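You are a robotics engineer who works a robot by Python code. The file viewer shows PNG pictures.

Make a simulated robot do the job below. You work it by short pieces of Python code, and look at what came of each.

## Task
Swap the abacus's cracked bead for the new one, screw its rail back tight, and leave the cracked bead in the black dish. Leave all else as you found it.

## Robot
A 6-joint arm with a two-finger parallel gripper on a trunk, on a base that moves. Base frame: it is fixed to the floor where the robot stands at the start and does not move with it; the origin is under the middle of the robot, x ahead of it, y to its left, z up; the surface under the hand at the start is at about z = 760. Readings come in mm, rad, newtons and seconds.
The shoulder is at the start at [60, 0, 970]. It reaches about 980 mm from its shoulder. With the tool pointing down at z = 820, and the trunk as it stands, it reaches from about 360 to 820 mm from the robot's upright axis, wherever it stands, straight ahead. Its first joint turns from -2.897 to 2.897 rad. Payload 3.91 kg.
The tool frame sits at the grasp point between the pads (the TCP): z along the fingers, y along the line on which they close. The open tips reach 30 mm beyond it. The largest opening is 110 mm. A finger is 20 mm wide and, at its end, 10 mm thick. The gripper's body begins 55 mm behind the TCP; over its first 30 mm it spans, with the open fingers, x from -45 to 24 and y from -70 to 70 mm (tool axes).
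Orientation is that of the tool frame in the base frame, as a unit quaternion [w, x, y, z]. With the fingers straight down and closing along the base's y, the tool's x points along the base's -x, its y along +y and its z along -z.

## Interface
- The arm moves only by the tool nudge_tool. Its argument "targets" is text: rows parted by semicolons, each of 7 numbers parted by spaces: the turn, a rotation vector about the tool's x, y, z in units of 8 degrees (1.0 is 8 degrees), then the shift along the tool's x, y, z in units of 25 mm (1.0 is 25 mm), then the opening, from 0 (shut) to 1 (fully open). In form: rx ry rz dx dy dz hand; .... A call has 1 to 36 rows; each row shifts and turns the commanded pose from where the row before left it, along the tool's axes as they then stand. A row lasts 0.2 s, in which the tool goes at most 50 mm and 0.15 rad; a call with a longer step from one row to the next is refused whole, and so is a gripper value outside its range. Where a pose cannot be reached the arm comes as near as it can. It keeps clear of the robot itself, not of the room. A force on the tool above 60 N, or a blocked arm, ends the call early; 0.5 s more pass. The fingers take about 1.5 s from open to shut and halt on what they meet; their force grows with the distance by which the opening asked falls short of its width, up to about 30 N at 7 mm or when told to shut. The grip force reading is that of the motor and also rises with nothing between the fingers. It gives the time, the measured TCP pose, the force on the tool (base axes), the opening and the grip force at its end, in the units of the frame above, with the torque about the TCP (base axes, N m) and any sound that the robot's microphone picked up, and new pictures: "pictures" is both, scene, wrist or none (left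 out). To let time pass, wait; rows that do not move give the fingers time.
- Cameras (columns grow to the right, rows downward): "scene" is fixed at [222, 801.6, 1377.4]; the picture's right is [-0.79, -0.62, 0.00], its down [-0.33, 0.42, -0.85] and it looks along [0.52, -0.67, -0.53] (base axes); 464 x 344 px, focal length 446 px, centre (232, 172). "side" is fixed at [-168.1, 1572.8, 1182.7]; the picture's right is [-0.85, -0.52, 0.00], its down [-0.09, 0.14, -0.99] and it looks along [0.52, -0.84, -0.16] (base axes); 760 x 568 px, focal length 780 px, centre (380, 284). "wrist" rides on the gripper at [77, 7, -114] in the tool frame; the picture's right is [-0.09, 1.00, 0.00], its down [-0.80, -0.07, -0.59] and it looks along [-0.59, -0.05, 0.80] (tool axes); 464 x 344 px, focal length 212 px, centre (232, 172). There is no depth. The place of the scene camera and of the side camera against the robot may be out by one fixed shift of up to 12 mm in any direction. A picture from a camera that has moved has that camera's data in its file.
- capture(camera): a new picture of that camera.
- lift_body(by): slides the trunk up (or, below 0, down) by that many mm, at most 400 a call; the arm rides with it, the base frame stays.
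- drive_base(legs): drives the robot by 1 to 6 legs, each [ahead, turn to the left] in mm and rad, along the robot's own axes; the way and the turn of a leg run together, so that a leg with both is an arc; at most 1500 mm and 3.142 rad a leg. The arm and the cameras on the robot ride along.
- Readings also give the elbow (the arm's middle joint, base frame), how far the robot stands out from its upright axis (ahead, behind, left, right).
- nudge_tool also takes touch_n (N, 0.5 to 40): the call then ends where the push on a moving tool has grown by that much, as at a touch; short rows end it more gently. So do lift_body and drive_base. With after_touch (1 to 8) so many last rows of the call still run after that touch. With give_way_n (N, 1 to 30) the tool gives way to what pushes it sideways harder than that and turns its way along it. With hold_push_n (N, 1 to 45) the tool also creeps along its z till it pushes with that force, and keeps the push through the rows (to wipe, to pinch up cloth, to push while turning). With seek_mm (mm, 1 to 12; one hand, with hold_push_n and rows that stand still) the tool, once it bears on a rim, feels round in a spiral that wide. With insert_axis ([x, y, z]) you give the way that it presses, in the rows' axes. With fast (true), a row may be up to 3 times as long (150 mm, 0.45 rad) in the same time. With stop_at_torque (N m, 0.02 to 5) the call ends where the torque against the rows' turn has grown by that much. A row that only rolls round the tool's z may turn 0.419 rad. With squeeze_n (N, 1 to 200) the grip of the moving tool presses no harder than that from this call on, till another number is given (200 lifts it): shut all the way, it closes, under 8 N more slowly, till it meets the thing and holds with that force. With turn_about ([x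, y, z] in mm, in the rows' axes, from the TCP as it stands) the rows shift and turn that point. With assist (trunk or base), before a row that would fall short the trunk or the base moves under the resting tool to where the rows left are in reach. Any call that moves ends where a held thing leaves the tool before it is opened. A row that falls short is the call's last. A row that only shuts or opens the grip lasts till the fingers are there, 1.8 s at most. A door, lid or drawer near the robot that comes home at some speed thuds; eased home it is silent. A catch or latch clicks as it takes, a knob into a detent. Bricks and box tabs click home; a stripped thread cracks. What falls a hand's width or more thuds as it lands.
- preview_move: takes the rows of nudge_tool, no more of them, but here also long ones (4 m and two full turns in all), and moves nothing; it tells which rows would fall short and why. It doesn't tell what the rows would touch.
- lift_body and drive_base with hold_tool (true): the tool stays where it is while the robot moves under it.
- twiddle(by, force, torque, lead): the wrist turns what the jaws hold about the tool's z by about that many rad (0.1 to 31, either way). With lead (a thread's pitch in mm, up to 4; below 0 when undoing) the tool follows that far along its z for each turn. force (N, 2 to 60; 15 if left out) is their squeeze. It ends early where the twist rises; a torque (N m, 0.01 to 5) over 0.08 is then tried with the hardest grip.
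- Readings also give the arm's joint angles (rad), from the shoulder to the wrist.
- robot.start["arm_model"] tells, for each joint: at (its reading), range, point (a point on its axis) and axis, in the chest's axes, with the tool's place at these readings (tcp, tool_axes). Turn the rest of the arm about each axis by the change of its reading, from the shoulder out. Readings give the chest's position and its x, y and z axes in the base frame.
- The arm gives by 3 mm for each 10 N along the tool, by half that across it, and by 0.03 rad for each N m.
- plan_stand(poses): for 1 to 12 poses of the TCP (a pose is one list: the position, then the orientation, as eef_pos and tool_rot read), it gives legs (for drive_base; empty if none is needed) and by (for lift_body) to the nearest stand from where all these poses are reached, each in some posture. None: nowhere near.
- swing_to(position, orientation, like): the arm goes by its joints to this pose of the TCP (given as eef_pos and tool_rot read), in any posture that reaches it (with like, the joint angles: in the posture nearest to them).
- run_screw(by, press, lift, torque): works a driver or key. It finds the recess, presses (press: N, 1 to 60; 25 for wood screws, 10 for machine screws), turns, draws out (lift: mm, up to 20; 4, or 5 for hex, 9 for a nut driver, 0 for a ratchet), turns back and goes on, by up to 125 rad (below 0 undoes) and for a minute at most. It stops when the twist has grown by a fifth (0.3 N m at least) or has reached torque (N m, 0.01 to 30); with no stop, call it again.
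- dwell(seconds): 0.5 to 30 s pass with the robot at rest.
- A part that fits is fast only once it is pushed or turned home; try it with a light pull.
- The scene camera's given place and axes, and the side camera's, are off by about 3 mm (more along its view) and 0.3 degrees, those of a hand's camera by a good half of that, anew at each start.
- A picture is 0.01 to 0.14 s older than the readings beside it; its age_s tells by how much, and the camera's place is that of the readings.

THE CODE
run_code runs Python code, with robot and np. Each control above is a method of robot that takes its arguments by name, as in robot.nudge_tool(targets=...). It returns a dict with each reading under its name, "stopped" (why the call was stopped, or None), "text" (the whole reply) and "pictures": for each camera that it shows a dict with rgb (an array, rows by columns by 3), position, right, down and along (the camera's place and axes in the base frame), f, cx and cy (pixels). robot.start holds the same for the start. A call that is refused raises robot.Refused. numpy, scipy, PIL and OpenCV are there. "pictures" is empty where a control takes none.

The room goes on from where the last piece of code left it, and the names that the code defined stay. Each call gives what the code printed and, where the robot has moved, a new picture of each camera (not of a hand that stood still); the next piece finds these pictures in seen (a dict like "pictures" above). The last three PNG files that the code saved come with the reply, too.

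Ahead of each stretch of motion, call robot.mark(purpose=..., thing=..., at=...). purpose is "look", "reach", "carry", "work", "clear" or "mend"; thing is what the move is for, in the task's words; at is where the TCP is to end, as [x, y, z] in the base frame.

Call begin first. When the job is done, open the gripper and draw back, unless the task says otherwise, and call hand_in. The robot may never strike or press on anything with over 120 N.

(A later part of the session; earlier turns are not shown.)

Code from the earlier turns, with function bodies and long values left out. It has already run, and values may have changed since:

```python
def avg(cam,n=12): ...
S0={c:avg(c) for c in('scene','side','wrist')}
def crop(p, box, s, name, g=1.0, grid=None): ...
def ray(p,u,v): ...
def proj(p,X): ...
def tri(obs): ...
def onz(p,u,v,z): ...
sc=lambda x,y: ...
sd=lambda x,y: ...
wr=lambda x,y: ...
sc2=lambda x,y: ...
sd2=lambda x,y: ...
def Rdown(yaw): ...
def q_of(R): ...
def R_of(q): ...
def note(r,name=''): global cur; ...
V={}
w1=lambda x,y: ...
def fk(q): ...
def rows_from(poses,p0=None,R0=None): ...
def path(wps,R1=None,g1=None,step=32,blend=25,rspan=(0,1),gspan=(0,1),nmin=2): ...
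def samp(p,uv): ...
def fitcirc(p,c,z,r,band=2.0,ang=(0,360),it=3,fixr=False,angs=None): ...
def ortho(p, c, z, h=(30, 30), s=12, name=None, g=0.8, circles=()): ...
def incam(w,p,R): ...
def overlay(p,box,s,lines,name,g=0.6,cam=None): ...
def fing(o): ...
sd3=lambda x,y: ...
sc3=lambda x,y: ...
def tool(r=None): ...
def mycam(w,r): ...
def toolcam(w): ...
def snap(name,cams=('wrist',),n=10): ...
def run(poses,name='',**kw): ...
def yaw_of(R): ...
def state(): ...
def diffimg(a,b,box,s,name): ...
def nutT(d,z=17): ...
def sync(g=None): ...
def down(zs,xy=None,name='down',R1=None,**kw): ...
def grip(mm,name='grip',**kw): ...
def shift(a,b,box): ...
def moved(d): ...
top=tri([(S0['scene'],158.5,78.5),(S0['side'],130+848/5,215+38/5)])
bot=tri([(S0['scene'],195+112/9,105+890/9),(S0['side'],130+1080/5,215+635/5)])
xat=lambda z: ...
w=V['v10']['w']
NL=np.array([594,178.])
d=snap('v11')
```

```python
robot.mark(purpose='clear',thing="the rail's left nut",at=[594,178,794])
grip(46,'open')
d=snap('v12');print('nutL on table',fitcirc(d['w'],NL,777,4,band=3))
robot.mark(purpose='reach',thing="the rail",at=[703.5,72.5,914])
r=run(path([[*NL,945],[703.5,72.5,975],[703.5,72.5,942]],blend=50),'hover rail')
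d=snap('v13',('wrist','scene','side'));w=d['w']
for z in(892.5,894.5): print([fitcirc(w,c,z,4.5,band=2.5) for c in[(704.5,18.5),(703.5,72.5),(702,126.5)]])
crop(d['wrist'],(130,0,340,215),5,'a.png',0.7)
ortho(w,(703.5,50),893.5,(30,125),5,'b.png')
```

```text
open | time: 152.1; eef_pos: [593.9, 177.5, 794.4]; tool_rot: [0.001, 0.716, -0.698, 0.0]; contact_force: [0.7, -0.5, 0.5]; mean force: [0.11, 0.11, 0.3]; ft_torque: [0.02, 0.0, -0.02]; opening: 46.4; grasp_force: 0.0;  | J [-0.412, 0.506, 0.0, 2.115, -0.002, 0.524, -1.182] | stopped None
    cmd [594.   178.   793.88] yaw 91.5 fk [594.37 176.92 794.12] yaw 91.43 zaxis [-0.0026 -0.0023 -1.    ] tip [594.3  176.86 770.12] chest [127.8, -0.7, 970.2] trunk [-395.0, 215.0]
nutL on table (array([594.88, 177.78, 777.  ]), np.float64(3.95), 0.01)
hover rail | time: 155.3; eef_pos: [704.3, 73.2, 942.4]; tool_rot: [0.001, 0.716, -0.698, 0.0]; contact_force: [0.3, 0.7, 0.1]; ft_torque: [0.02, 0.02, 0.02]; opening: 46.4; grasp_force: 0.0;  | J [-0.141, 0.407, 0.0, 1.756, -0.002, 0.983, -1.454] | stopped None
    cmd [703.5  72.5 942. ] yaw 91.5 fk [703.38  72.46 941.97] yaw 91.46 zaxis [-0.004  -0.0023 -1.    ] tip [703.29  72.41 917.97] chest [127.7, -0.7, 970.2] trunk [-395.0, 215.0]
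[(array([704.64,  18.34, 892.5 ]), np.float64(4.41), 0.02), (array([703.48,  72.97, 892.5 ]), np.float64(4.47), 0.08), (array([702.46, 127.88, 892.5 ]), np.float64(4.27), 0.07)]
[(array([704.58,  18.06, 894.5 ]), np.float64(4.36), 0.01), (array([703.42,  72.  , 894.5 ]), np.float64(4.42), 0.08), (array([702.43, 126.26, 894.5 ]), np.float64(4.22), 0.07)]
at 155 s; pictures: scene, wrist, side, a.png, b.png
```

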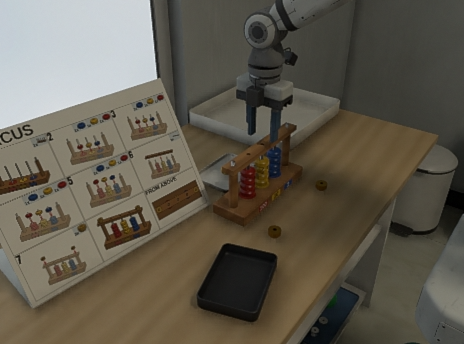

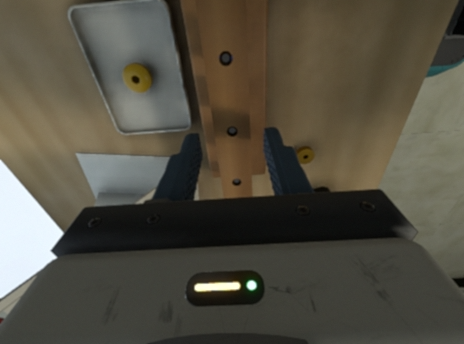

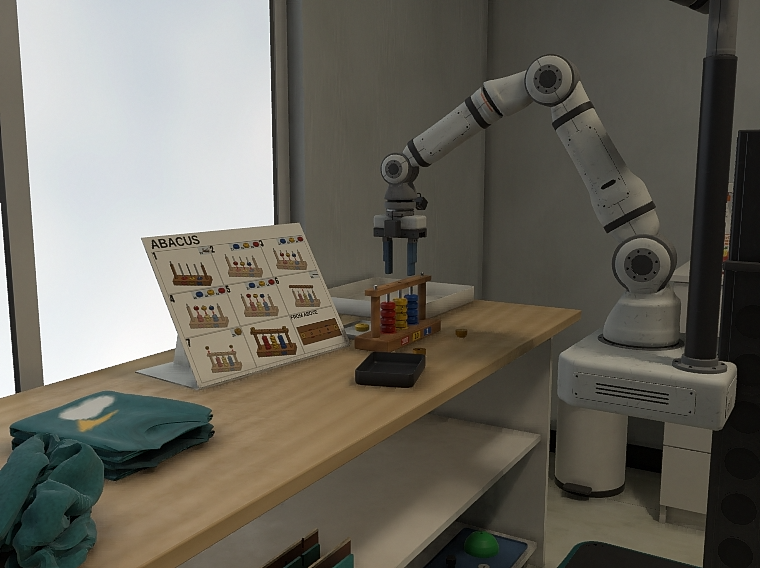

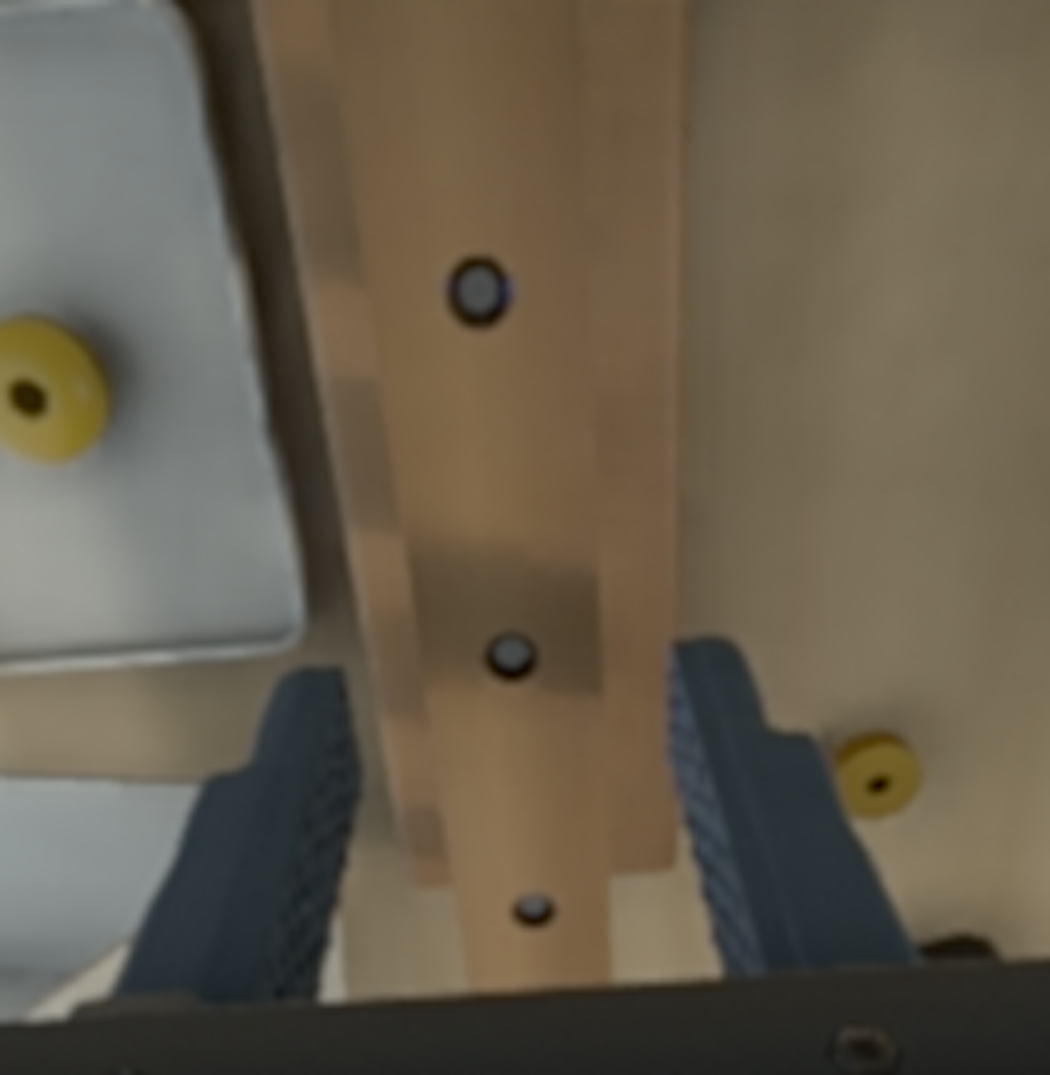

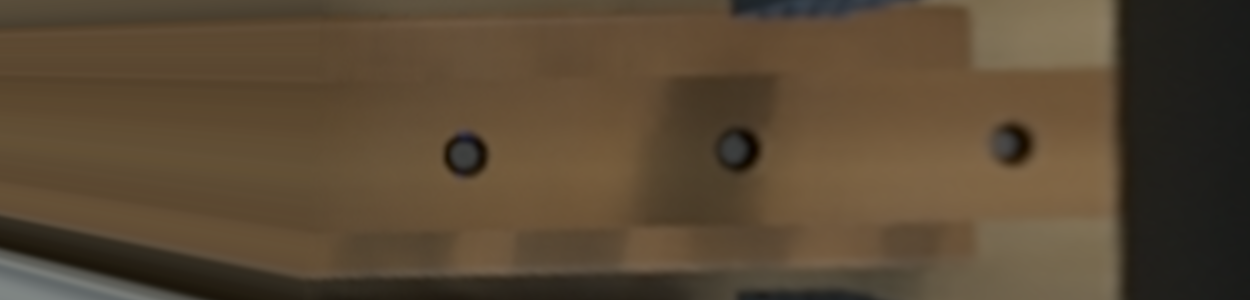

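```python
r=run(path([[703.6,72.5,912.5]],R1=Rdown(91.15),g1=38/110,step=14),'down rail')
d=snap('v14');w=d['w']
print([fitcirc(w,c,893.5,4.5,band=2.5) for c in[(704.5,18.5),(703.5,72.5)]])
grip(0,'close',squeeze_n=30)
d=snap('v15',('wrist','scene','side'));w=d['w']
print([fitcirc(w,c,893.5,4.5,band=2.5) for c in[(704.5,18.5),(703.5,72.5)]])
def railT(d,z=19): 
    o=[fitcirc(d['t'],c,z,4.5,band=2.5) for c in[(54,0),(0,0)]];print('  rail in tool',o);return o
railT(d)
crop(d['wrist'],(130,0,340,215),5,'a.png',0.7)
crop(d['side'],(350,235,440,310),12,'b.png',0.7)
```

```text
down rail | time: 156.3; eef_pos: [703.7, 72.7, 912.7]; tool_rot: [0.001, 0.716, -0.698, 0.0]; contact_force: [0.0, 0.9, 0.0]; ft_torque: [-0.03, -0.04, -0.01]; opening: 38.4; grasp_force: 0.0;  | J [-0.141, 0.443, 0.0, 1.789, -0.002, 0.915, -1.454] | stopped None
    cmd [703.6  72.5 912.5] yaw 91.2 fk [702.89  72.41 912.59] yaw 91.46 zaxis [-0.005  -0.0023 -1.    ] tip [702.77  72.35 888.59] chest [127.7, -0.7, 970.2] trunk [-395.0, 215.0]
[(array([704.26,  18.62, 893.5 ]), np.float64(4.47), 0.01), (array([703.13,  73.6 , 893.5 ]), np.float64(3.99), 0.14)]
close | time: 157.0; eef_pos: [703.8, 72.7, 912.4]; tool_rot: [0.001, 0.716, -0.698, 0.0]; contact_force: [0.8, -0.3, 0.1]; mean force: [0.23, 0.11, 0.09]; ft_torque: [-0.04, 0.0, 0.02]; opening: 29.4; grasp_force: 30.3;  | J [-0.141, 0.443, 0.0, 1.787, -0.002, 0.915, -1.454] | stopped None
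    cmd [703.6  72.5 912.5] yaw 91.2 fk [703.68  72.52 913.22] yaw 91.46 zaxis [-0.0031 -0.002  -1.    ] tip [703.61  72.47 889.22] chest [127.8, -0.7, 970.2] trunk [-395.0, 215.0]
[(array([705.07,  18.92, 893.5 ]), np.float64(4.49), 0.0), (array([703.91,  72.51, 893.5 ]), np.float64(2.57), 0.09)]
  rail in tool [(array([ 5.372e+01, -4.000e-02,  1.900e+01]), np.float64(4.46), 0.0), (array([-1.29, -0.24, 19.  ]), np.float64(4.02), 0.09)]
at 157 s; pictures: scene, wrist, side, a.png, b.png
```

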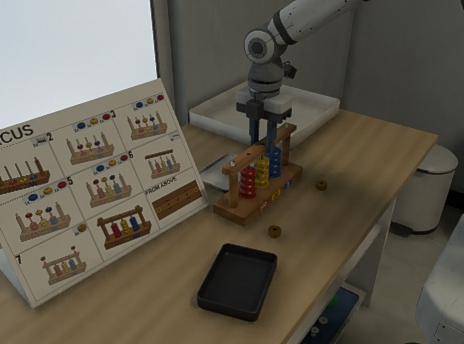

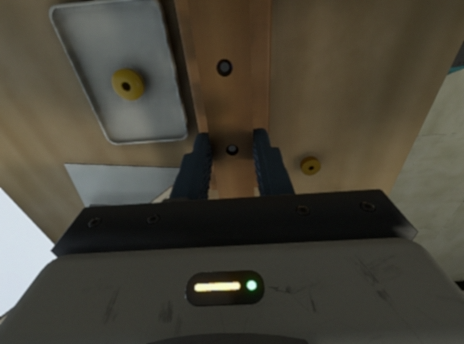

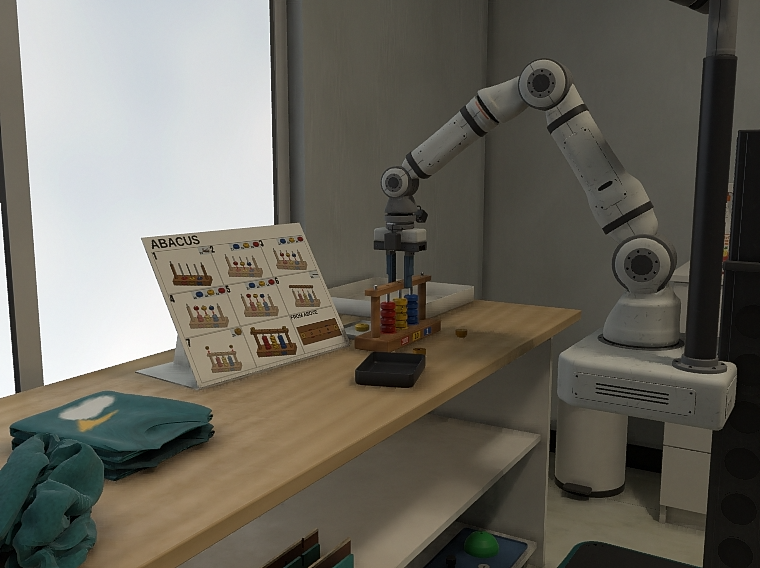

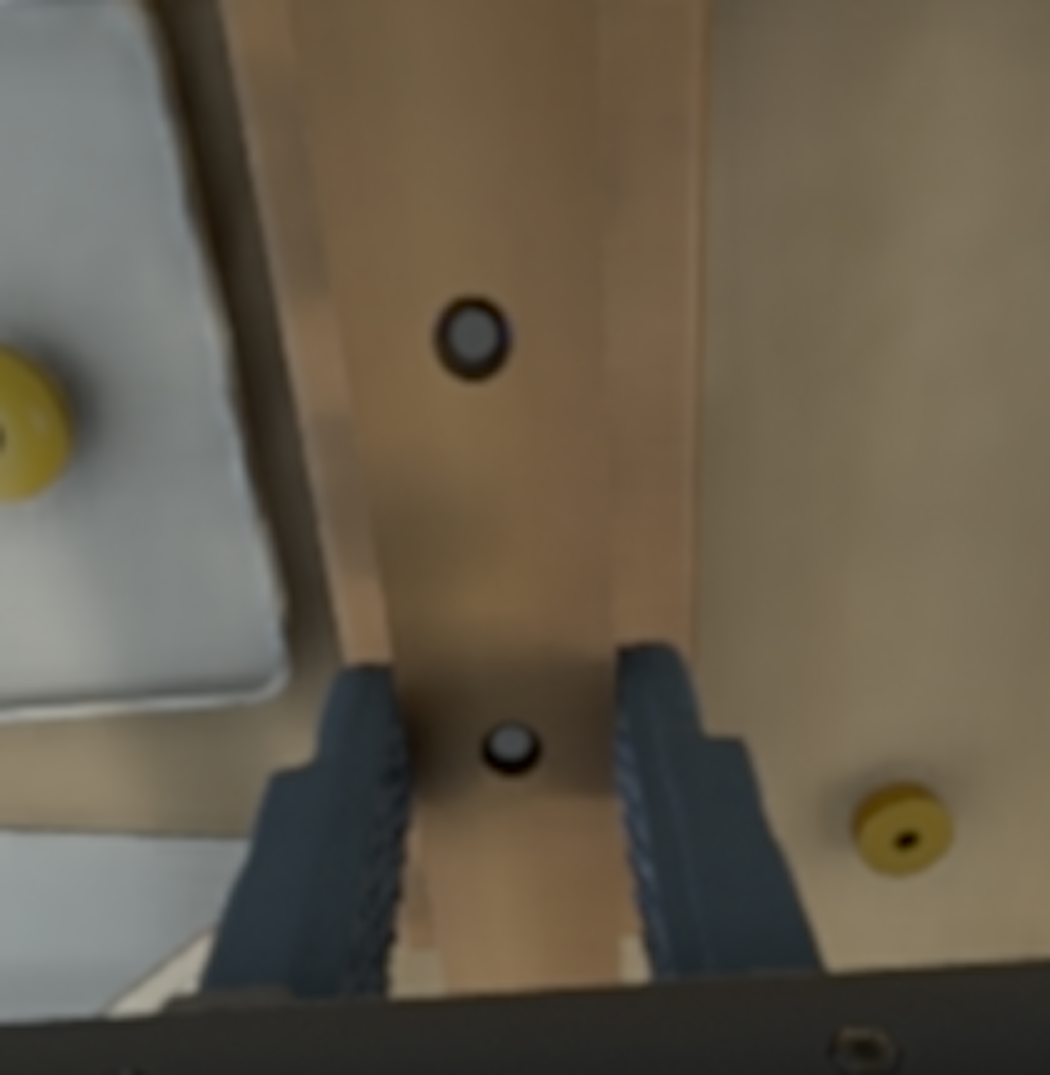

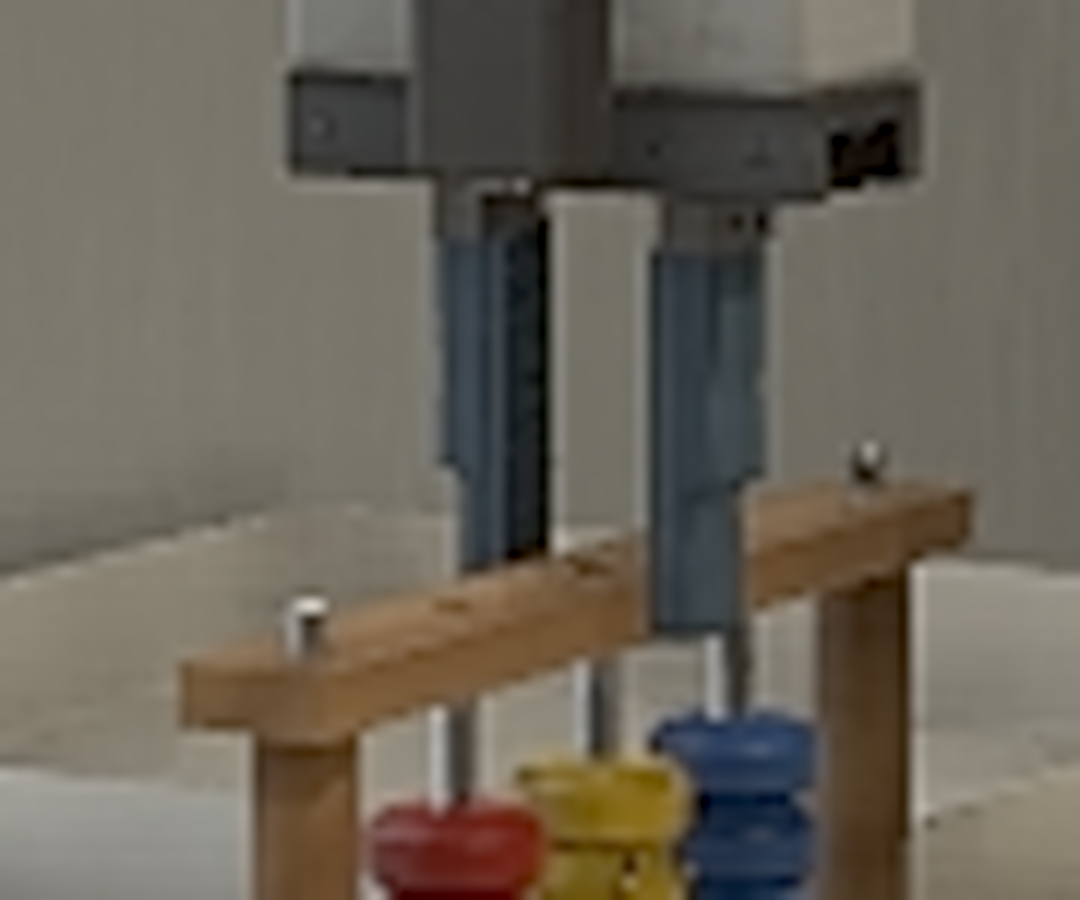

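```python
RL=np.array([530,72.5])
robot.mark(purpose='carry',thing="the rail",at=[530,72.5,793])
r=run(path([[703.6,72.5,941]],step=6),'lift rail',touch_n=5)
d=snap('v16',('wrist','scene','side'));railT(d);moved(d)
crop(d['wrist'],(130,0,340,215),5,'a.png',0.7)
crop(d['side'],(350,235,440,310),12,'b.png',0.7)
```

```text
lift rail | time: 158.7; eef_pos: [703.5, 71.7, 941.8]; tool_rot: [0.002, 0.716, -0.698, -0.001]; contact_force: [0.3, 0.2, 0.1]; ft_torque: [0.0, -0.01, 0.01]; opening: 29.4; grasp_force: 29.8;  | J [-0.138, 0.408, 0.0, 1.754, -0.002, 0.984, -1.456] | stopped None
    cmd [703.6  72.5 941. ] yaw 91.2 fk [704.12  70.99 942.1 ] yaw 91.40 zaxis [-0.004  -0.0023 -1.    ] tip [704.03  70.93 918.11] chest [128.0, -0.7, 970.2] trunk [-395.0, 215.0]
  rail in tool [(array([ 5.38e+01, -2.00e-02,  1.90e+01]), np.float64(4.61), 0.01), (array([-0.94, -0.34, 19.  ]), np.float64(4.35), 0.07)]
scene {'lab1': [-0.5, -0.34], 'lab100': [-0.58, -0.38], 'cornerL': [-0.46, -0.35]}
side {'lab1': [-0.73, -0.08], 'lab100': [-0.76, -0.14], 'postL': [-0.77, -0.08], 'postR': [-0.34, 0.27]}
at 159 s; pictures: scene, wrist, side, a.png, b.png
```

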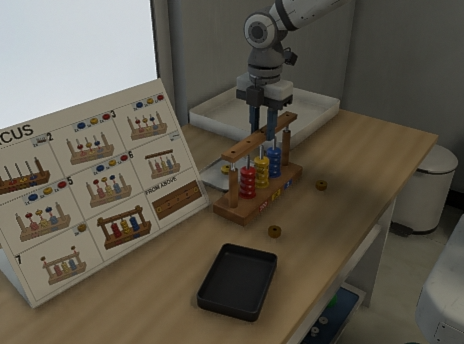

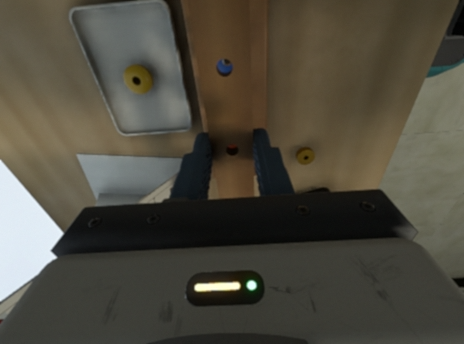

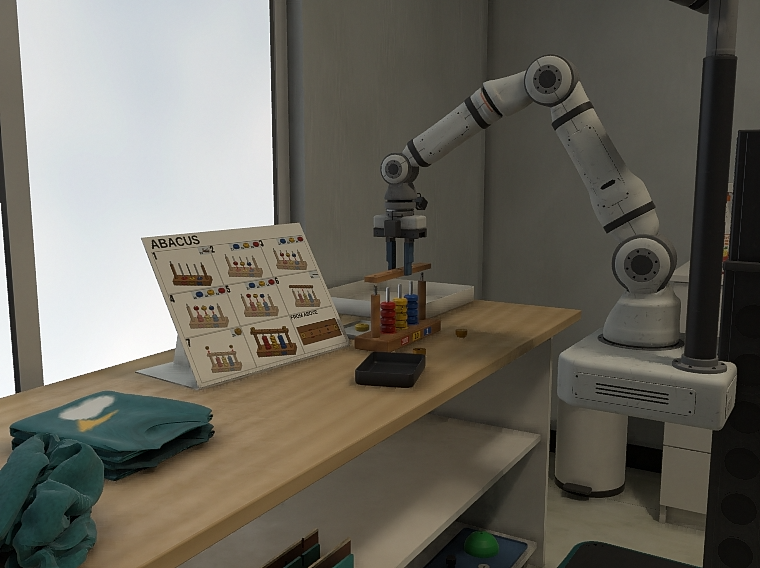

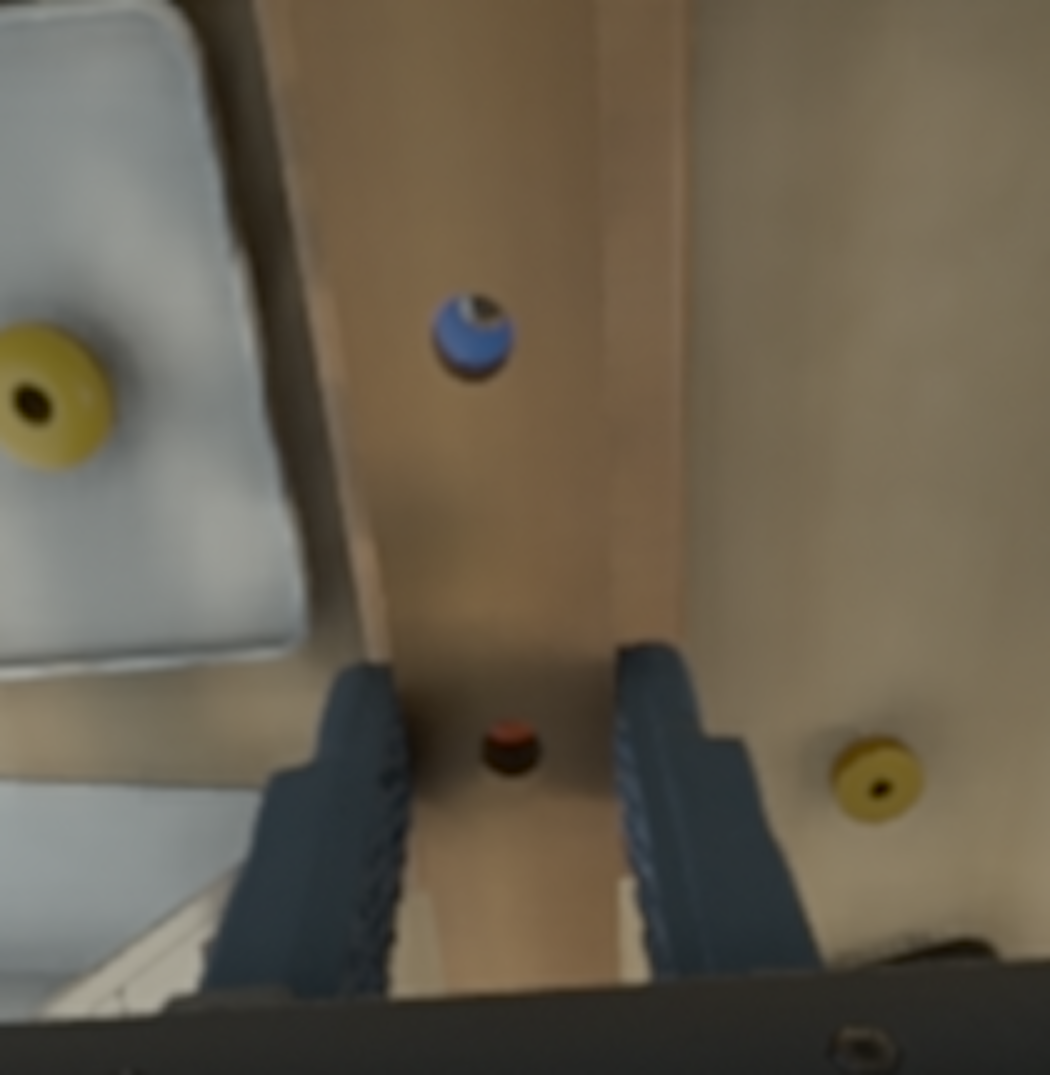

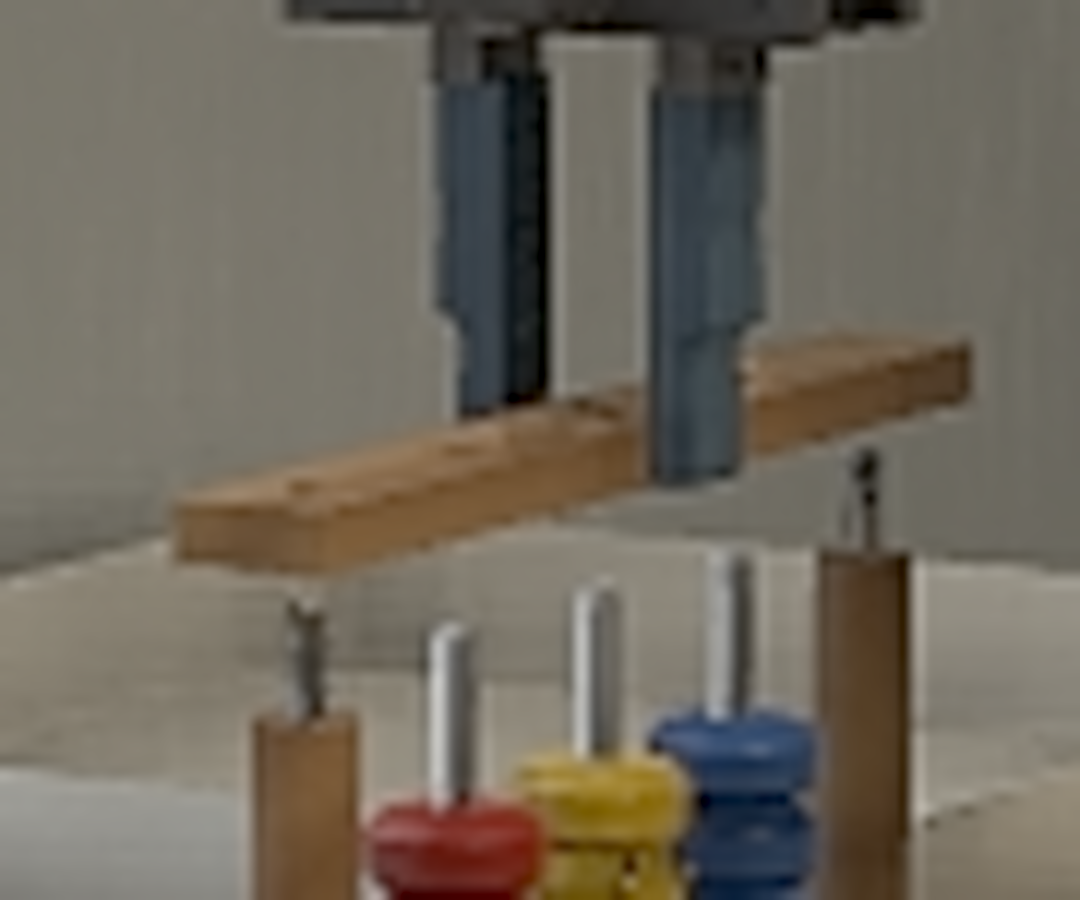

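```python
ps=path([[703.6,72.5,955],[*RL,930],[*RL,801]],blend=60)
print(robot.preview_move(targets=rows_from(ps))['text'])
r=run(ps,'carry rail')
r=down([798,796]+list(np.arange(795,788,-1.)),touch_n=3)
d=snap('v17',('wrist','scene','side'));railT(d)
crop(d['side'],(345,270,445,360),11,'b.png',0.7)
```

```text
every row is in reach
carry rail | time: 161.5; eef_pos: [530.1, 72.3, 800.5]; tool_rot: [0.0, 0.716, -0.698, 0.001]; contact_force: [0.3, -0.4, -0.5]; ft_torque: [-0.01, -0.01, 0.01]; opening: 29.4; grasp_force: 30.0;  | J [-0.209, 0.349, 0.0, 2.396, -0.005, 0.398, -1.381] | stopped None
    cmd [530.   72.5 801. ] yaw 91.2 fk [530.58  71.87 800.99] yaw 91.37 zaxis [-9.0e-04 -2.2e-03 -1.0e+00] tip [530.56  71.82 776.99] chest [127.6, -0.7, 970.2] trunk [-395.0, 215.0]
down | time: 163.4; eef_pos: [530.0, 71.2, 790.6]; tool_rot: [0.001, 0.716, -0.698, 0.001]; contact_force: [-0.5, 0.8, 1.9]; ft_torque: [-0.25, 0.07, -0.08]; opening: 29.4; grasp_force: 29.8;  | J [-0.211, 0.377, 0.0, 2.402, -0.005, 0.367, -1.379] | stopped None
    cmd [530.   72.5 789. ] yaw 91.2 fk [528.74  72.22 790.17] yaw 91.37 zaxis [-0.0038 -0.0027 -1.    ] tip [528.65  72.16 766.17] chest [127.7, -0.6, 970.2] trunk [-395.0, 215.0]
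  rail in tool [(array([ 5.372e+01, -5.000e-02,  1.900e+01]), np.float64(4.5), 0.0), (array([-0.84, -0.33, 19.  ]), np.float64(4.43), 0.04)]
at 163 s; pictures: scene, wrist, side, b.png
```

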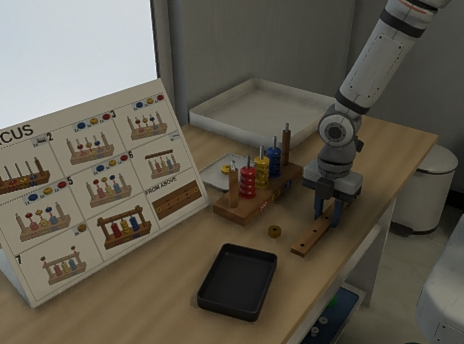

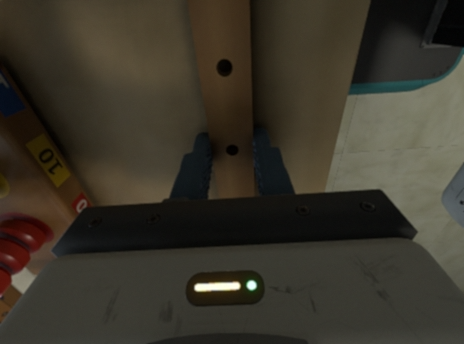

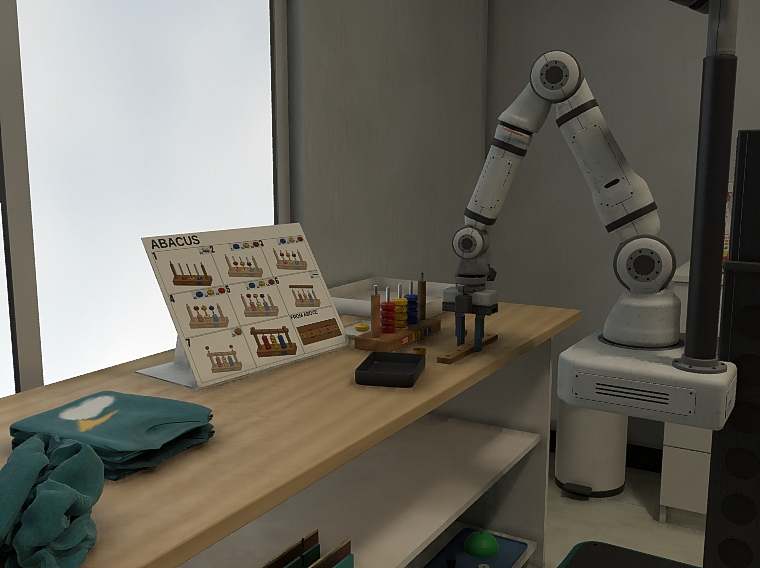

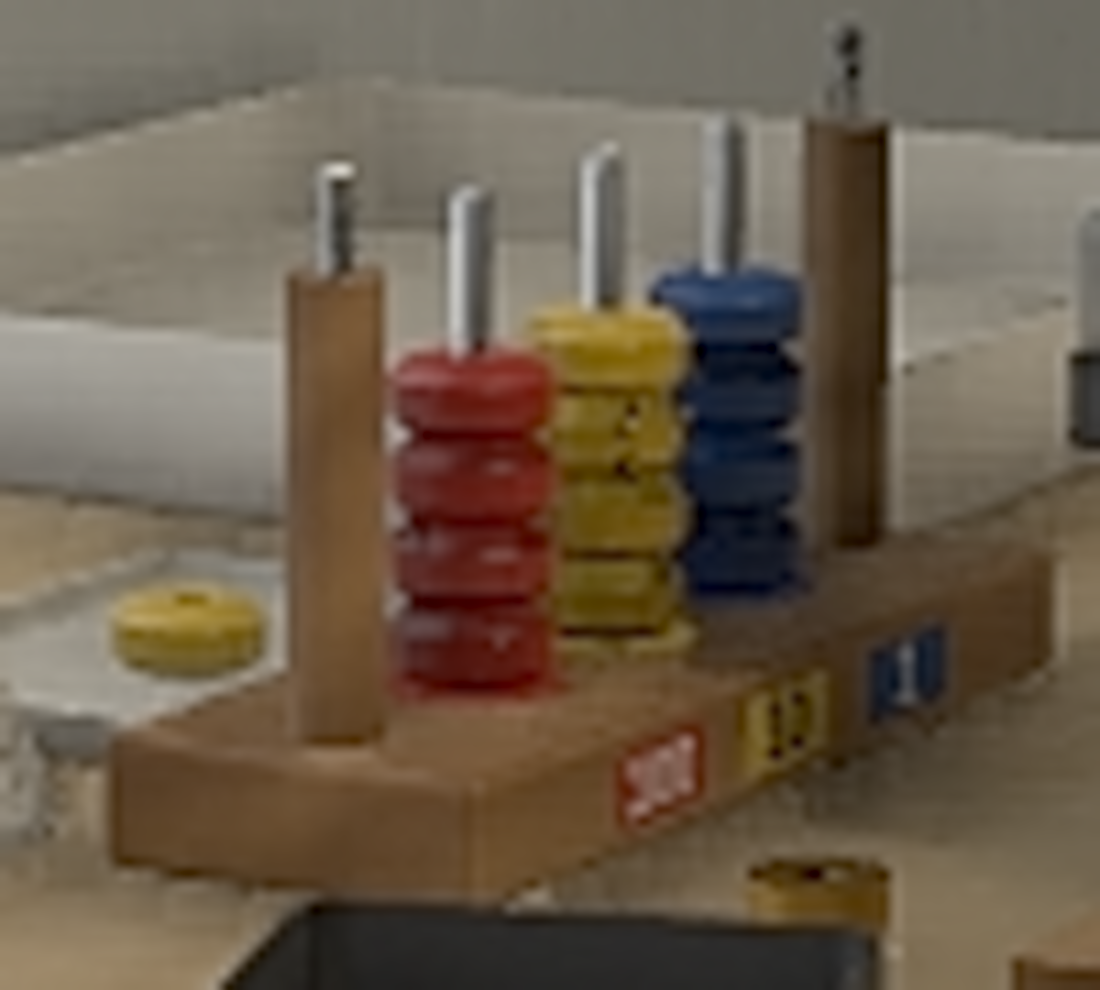

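```python
robot.mark(purpose='clear',thing="the rail",at=[530,72.5,790])
grip(46,'open')
d=snap('v18');railT(d);print([fitcirc(d['w'],c,771.5,4.5,band=2.5) for c in[(530.5,18.5),(529,72.5)]])
robot.mark(purpose='reach',thing="the top yellow bead",at=[703.5,72.7,865])
r=run(path([[*RL,900],[703.5,72.7,975],[703.5,72.7,915]],blend=55,g1=48/110),'hover bead')
d=snap('v19',('wrist','scene','side'));w=d['w']
crop(d['wrist'],(130,0,340,215),5,'a.png',0.7)
crop(d['side'],(345,250,445,350),11,'b.png',0.7)
```

```text
open | time: 164.2; eef_pos: [529.5, 71.1, 790.3]; tool_rot: [0.001, 0.716, -0.698, 0.001]; contact_force: [-1.5, 0.1, 2.8]; mean force: [-1.51, 0.3, 2.59]; ft_torque: [0.02, -0.04, 0.03]; opening: 45.1; grasp_force: 0.1;  | J [-0.211, 0.377, 0.0, 2.402, -0.003, 0.365, -1.381] | stopped None
    cmd [530.   72.5 789. ] yaw 91.2 fk [529.11  72.45 790.17] yaw 91.38 zaxis [-0.002  -0.0016 -1.    ] tip [529.06  72.42 766.17] chest [127.5, 0.5, 968.3] trunk [-395.0, 215.0]
  rail in tool [(array([53.84, -0.65, 19.  ]), np.float64(4.52), 0.01), (array([-0.9 , -0.91, 19.  ]), np.float64(4.37), 0.0)]
[(array([531.01,  18.56, 771.5 ]), np.float64(4.51), 0.01), (array([529.94,  73.15, 771.5 ]), np.float64(4.36), 0.0)]
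hover bead | time: 167.2; eef_pos: [704.0, 72.2, 913.6]; tool_rot: [-0.002, 0.716, -0.699, -0.001]; contact_force: [-0.2, -0.8, -0.7]; ft_torque: [0.01, 0.01, -0.04]; opening: 48.7; grasp_force: 0.0;  | J [-0.138, 0.438, 0.0, 1.791, 0.003, 0.911, -1.459] | stopped None
    cmd [703.5  72.7 915. ] yaw 91.2 fk [703.29  71.71 914.56] yaw 91.40 zaxis [ 0.0014  0.0026 -1.    ] tip [703.32  71.77 890.56] chest [127.9, 0.5, 968.3] trunk [-395.0, 215.0]
at 167 s; pictures: scene, wrist, side, a.png, b.png
```

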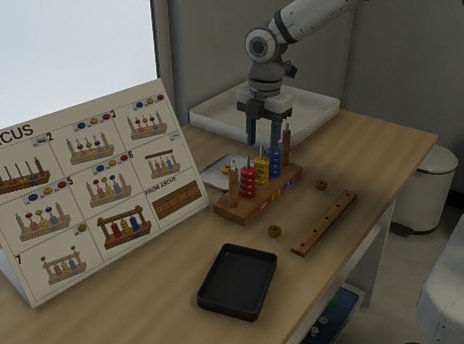

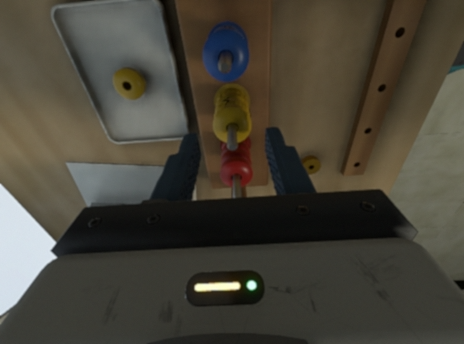

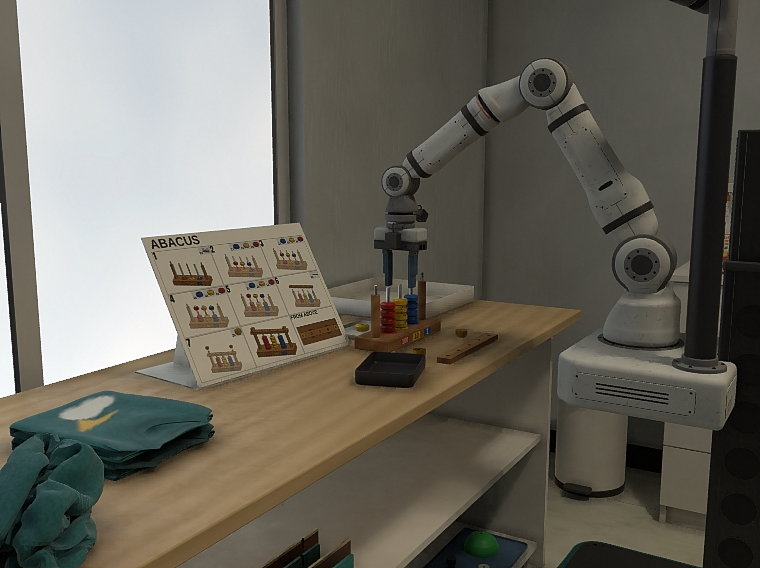

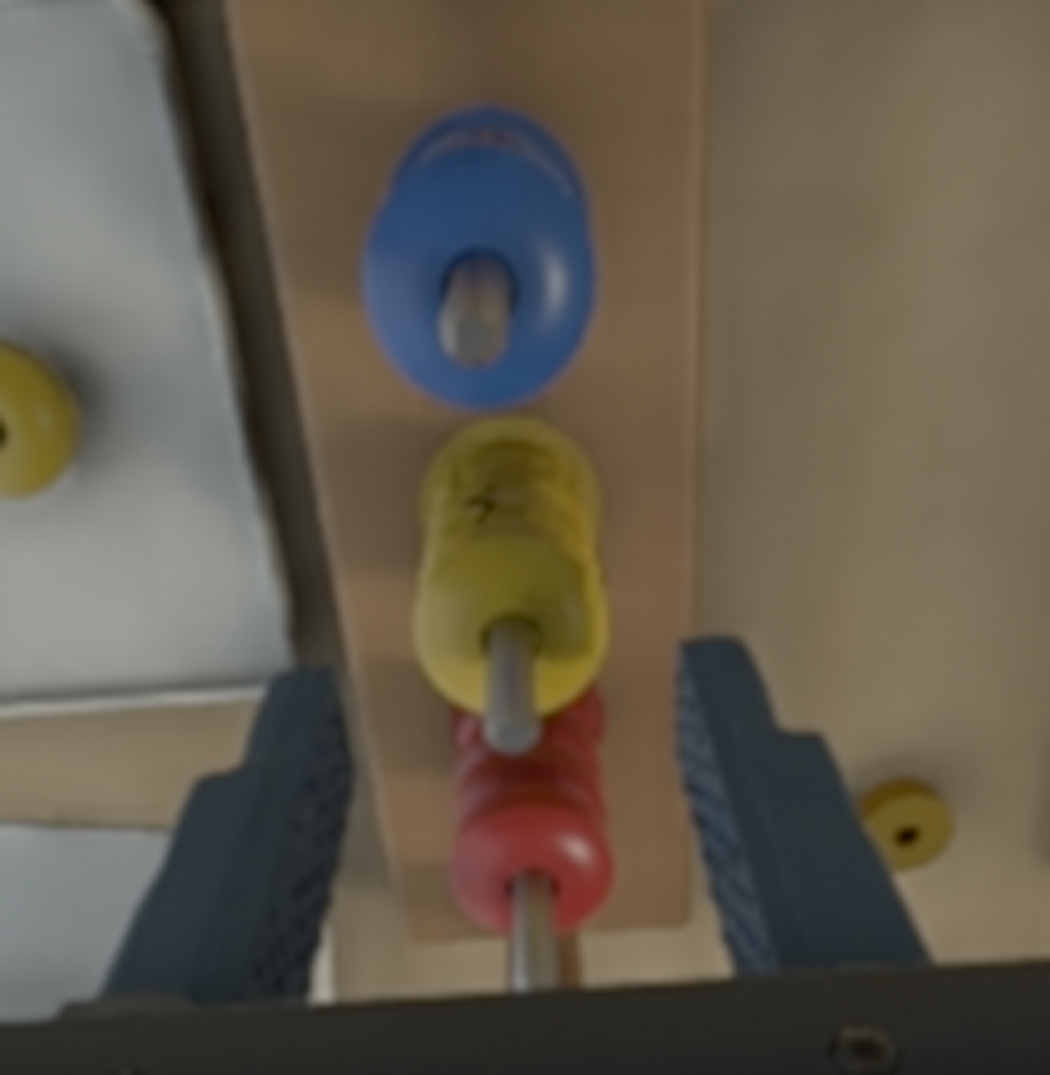

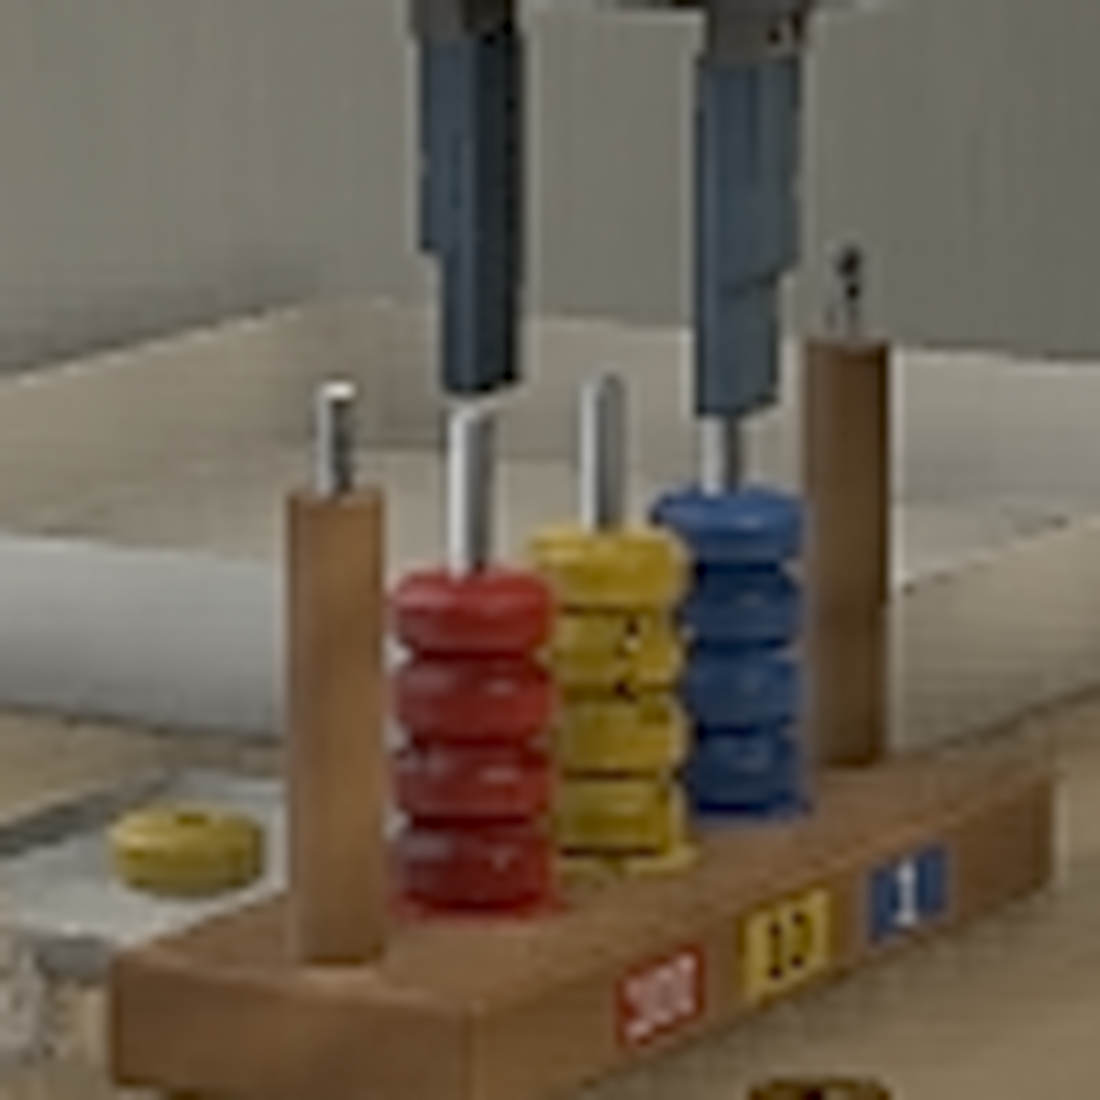

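```python
w=V['v19']['w']
for z in (888,890,892): print('tips',onz(w,130+514/5,738/5,z),onz(w,130+473/5,335/5,z))
for z in (853,856,859): print('hole',fitcirc(w,onz(w,130+512/5,641/5,z),z,5,band=1.5,ang=(180,360)),fitcirc(w,onz(w,130+478/5,287/5,z),z,5,band=1.5,ang=(180,360)))
for z in (848,851): print('outer',fitcirc(w,(704.6,18.7),z,17,band=2.5,ang=(-20,200)),fitcirc(w,(703.5,72.7),z,17,band=2.5,ang=(-20,200)))
s=V['v19']['side'];p,R=tool()
print('tip proj',(proj(s,p+R.apply([0,0,30]))-[345,250])*11)
off=np.array([609,401])/11+[345,250]-proj(s,p+R.apply([0,0,30]))
s2=dict(s);s2['cx']+=off[0];s2['cy']+=off[1]
th=np.linspace(0,2*np.pi,40)
L=[]
for c in[(703.5,72.7),(702.4,126.7)]:
    for z in (788,805,822,839,856,890):
        L.append([np.r_[c,z]+s['right']*k for k in(-20,20)])
overlay(s,(365,275,430,345),16,L,'a.png',cam=s2)
```

```text
tips [703.4  74.8 888. ] [704.9  18.8 888. ]
tips [703.3  73.7 890. ] [704.8  18.5 890. ]
tips [703.2  72.5 892. ] [704.7  18.1 892. ]
hole (array([703.62,  75.73, 853.  ]), np.float64(6.02), 0.05) (array([704.95,  19.39, 853.  ]), np.float64(5.8), 0.05)
hole (array([703.54,  74.33, 856.  ]), np.float64(5.91), 0.06) (array([704.84,  18.95, 856.  ]), np.float64(5.7), 0.04)
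hole (array([703.45,  72.92, 859.  ]), np.float64(5.81), 0.05) (array([704.72,  18.48, 859.  ]), np.float64(5.57), 0.05)
outer (array([705.31,  19.22, 848.  ]), np.float64(17.63), 0.09) (array([703.95,  75.86, 848.  ]), np.float64(17.79), 0.09)
outer (array([705.2 ,  18.79, 851.  ]), np.float64(17.34), 0.08) (array([703.84,  74.5 , 851.  ]), np.float64(17.51), 0.08)
tip proj [609.89638182 435.63560728]
at 167 s; pictures: a.png
```

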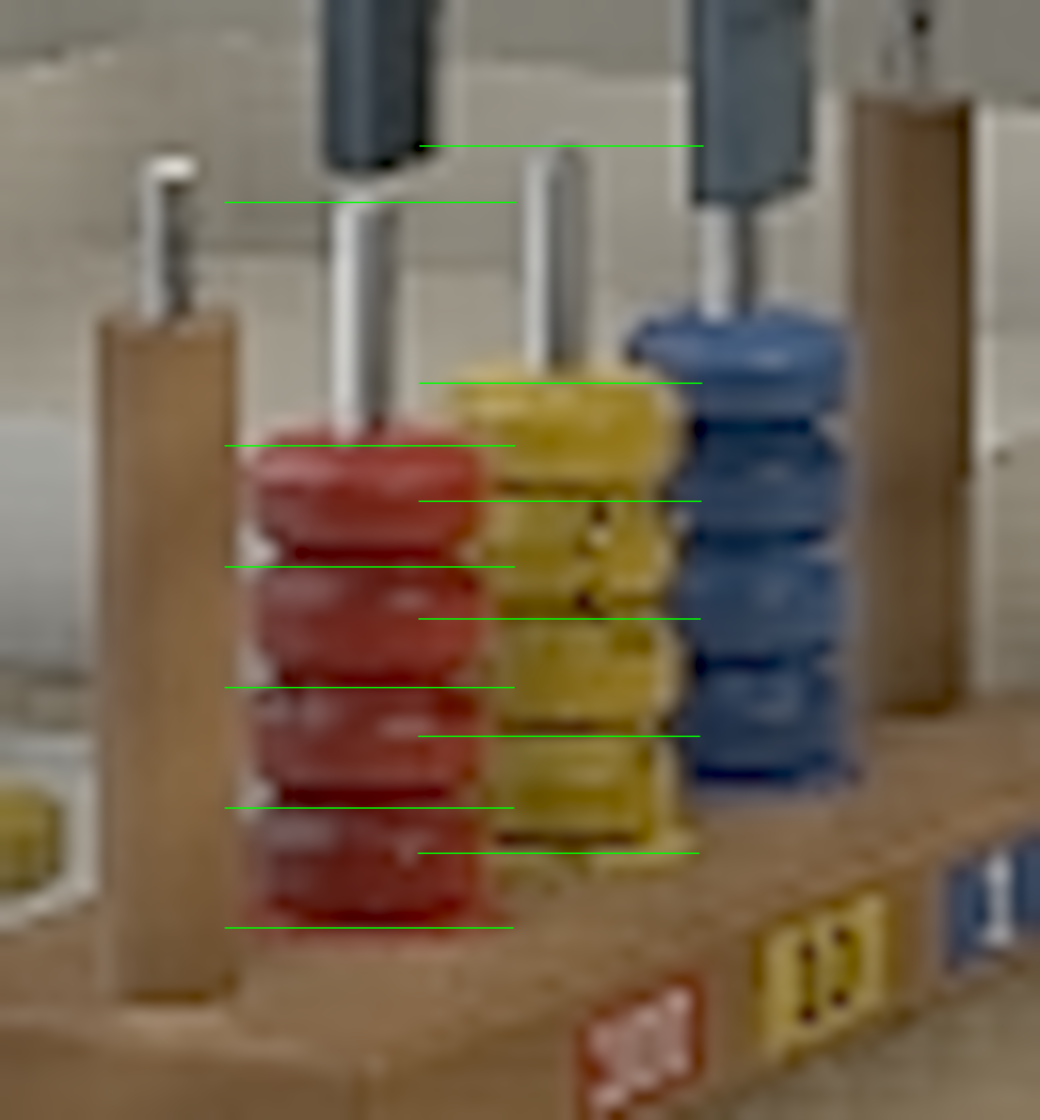

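```python
robot.mark(purpose='reach',thing="the top yellow bead",at=[703.6,73.3,873])
r=run(path([[703.7,73.5,873.2]],g1=43/110,step=16),'down bead')
d=snap('v20',('wrist','side'))
grip(0,'close',squeeze_n=15)
d=snap('v21',('wrist','scene','side'));moved(d)
def beadT(d,z=14.5):
    o=[fitcirc(d['t'],(0,0),z,5.6,band=2.5,ang=(-80,80)),fitcirc(d['t'],(0,0),z,5.6,band=2.5)];print('  bead in tool',o);return o
beadT(d)
crop(d['wrist'],(140,60,330,215),6,'a.png',0.7)
crop(d['side'],(345,250,445,350),11,'b.png',0.7)
```

```text
down bead | time: 168.6; eef_pos: [703.7, 74.1, 872.8]; tool_rot: [-0.002, 0.716, -0.699, -0.001]; contact_force: [0.1, -0.2, -0.7]; ft_torque: [0.01, -0.01, 0.01]; opening: 42.5; grasp_force: 0.0;  | J [-0.14, 0.497, 0.0, 1.822, 0.003, 0.822, -1.457] | stopped None
    cmd [703.7  73.5 873.2] yaw 91.2 fk [704.07  72.83 874.34] yaw 91.39 zaxis [ 4.0e-04  2.3e-03 -1.0e+00] tip [704.08  72.88 850.34] chest [127.9, 0.5, 968.3] trunk [-395.0, 215.0]
close | time: 169.6; eef_pos: [703.0, 74.2, 872.8]; tool_rot: [-0.001, 0.716, -0.699, -0.001]; contact_force: [-1.3, -0.2, 0.3]; mean force: [0.02, 0.0, 0.18]; ft_torque: [0.01, 0.03, -0.03]; opening: 31.9; grasp_force: 13.3;  | J [-0.14, 0.497, 0.0, 1.82, 0.003, 0.824, -1.457] | stopped None
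    cmd [703.7  73.5 873.2] yaw 91.2 fk [704.51  72.89 874.94] yaw 91.39 zaxis [ 4.0e-04  2.3e-03 -1.0e+00] tip [704.52  72.95 850.94] chest [127.8, 0.5, 968.3] trunk [-395.0, 215.0]
scene {'lab1': [-0.48, -0.44], 'lab100': [-0.64, -0.3], 'cornerL': [-0.45, -0.36]}
side {'lab1': [-0.75, -0.12], 'lab100': [-0.8, -0.11], 'postL': [-0.75, -0.07], 'postR': [-0.39, 0.5]}
  bead in tool [(array([ 1.28,  0.07, 14.5 ]), np.float64(5.45), 0.02), (array([ 2.05,  0.03, 14.5 ]), np.float64(4.81), 0.26)]
at 170 s; pictures: scene, wrist, side, a.png, b.png
```

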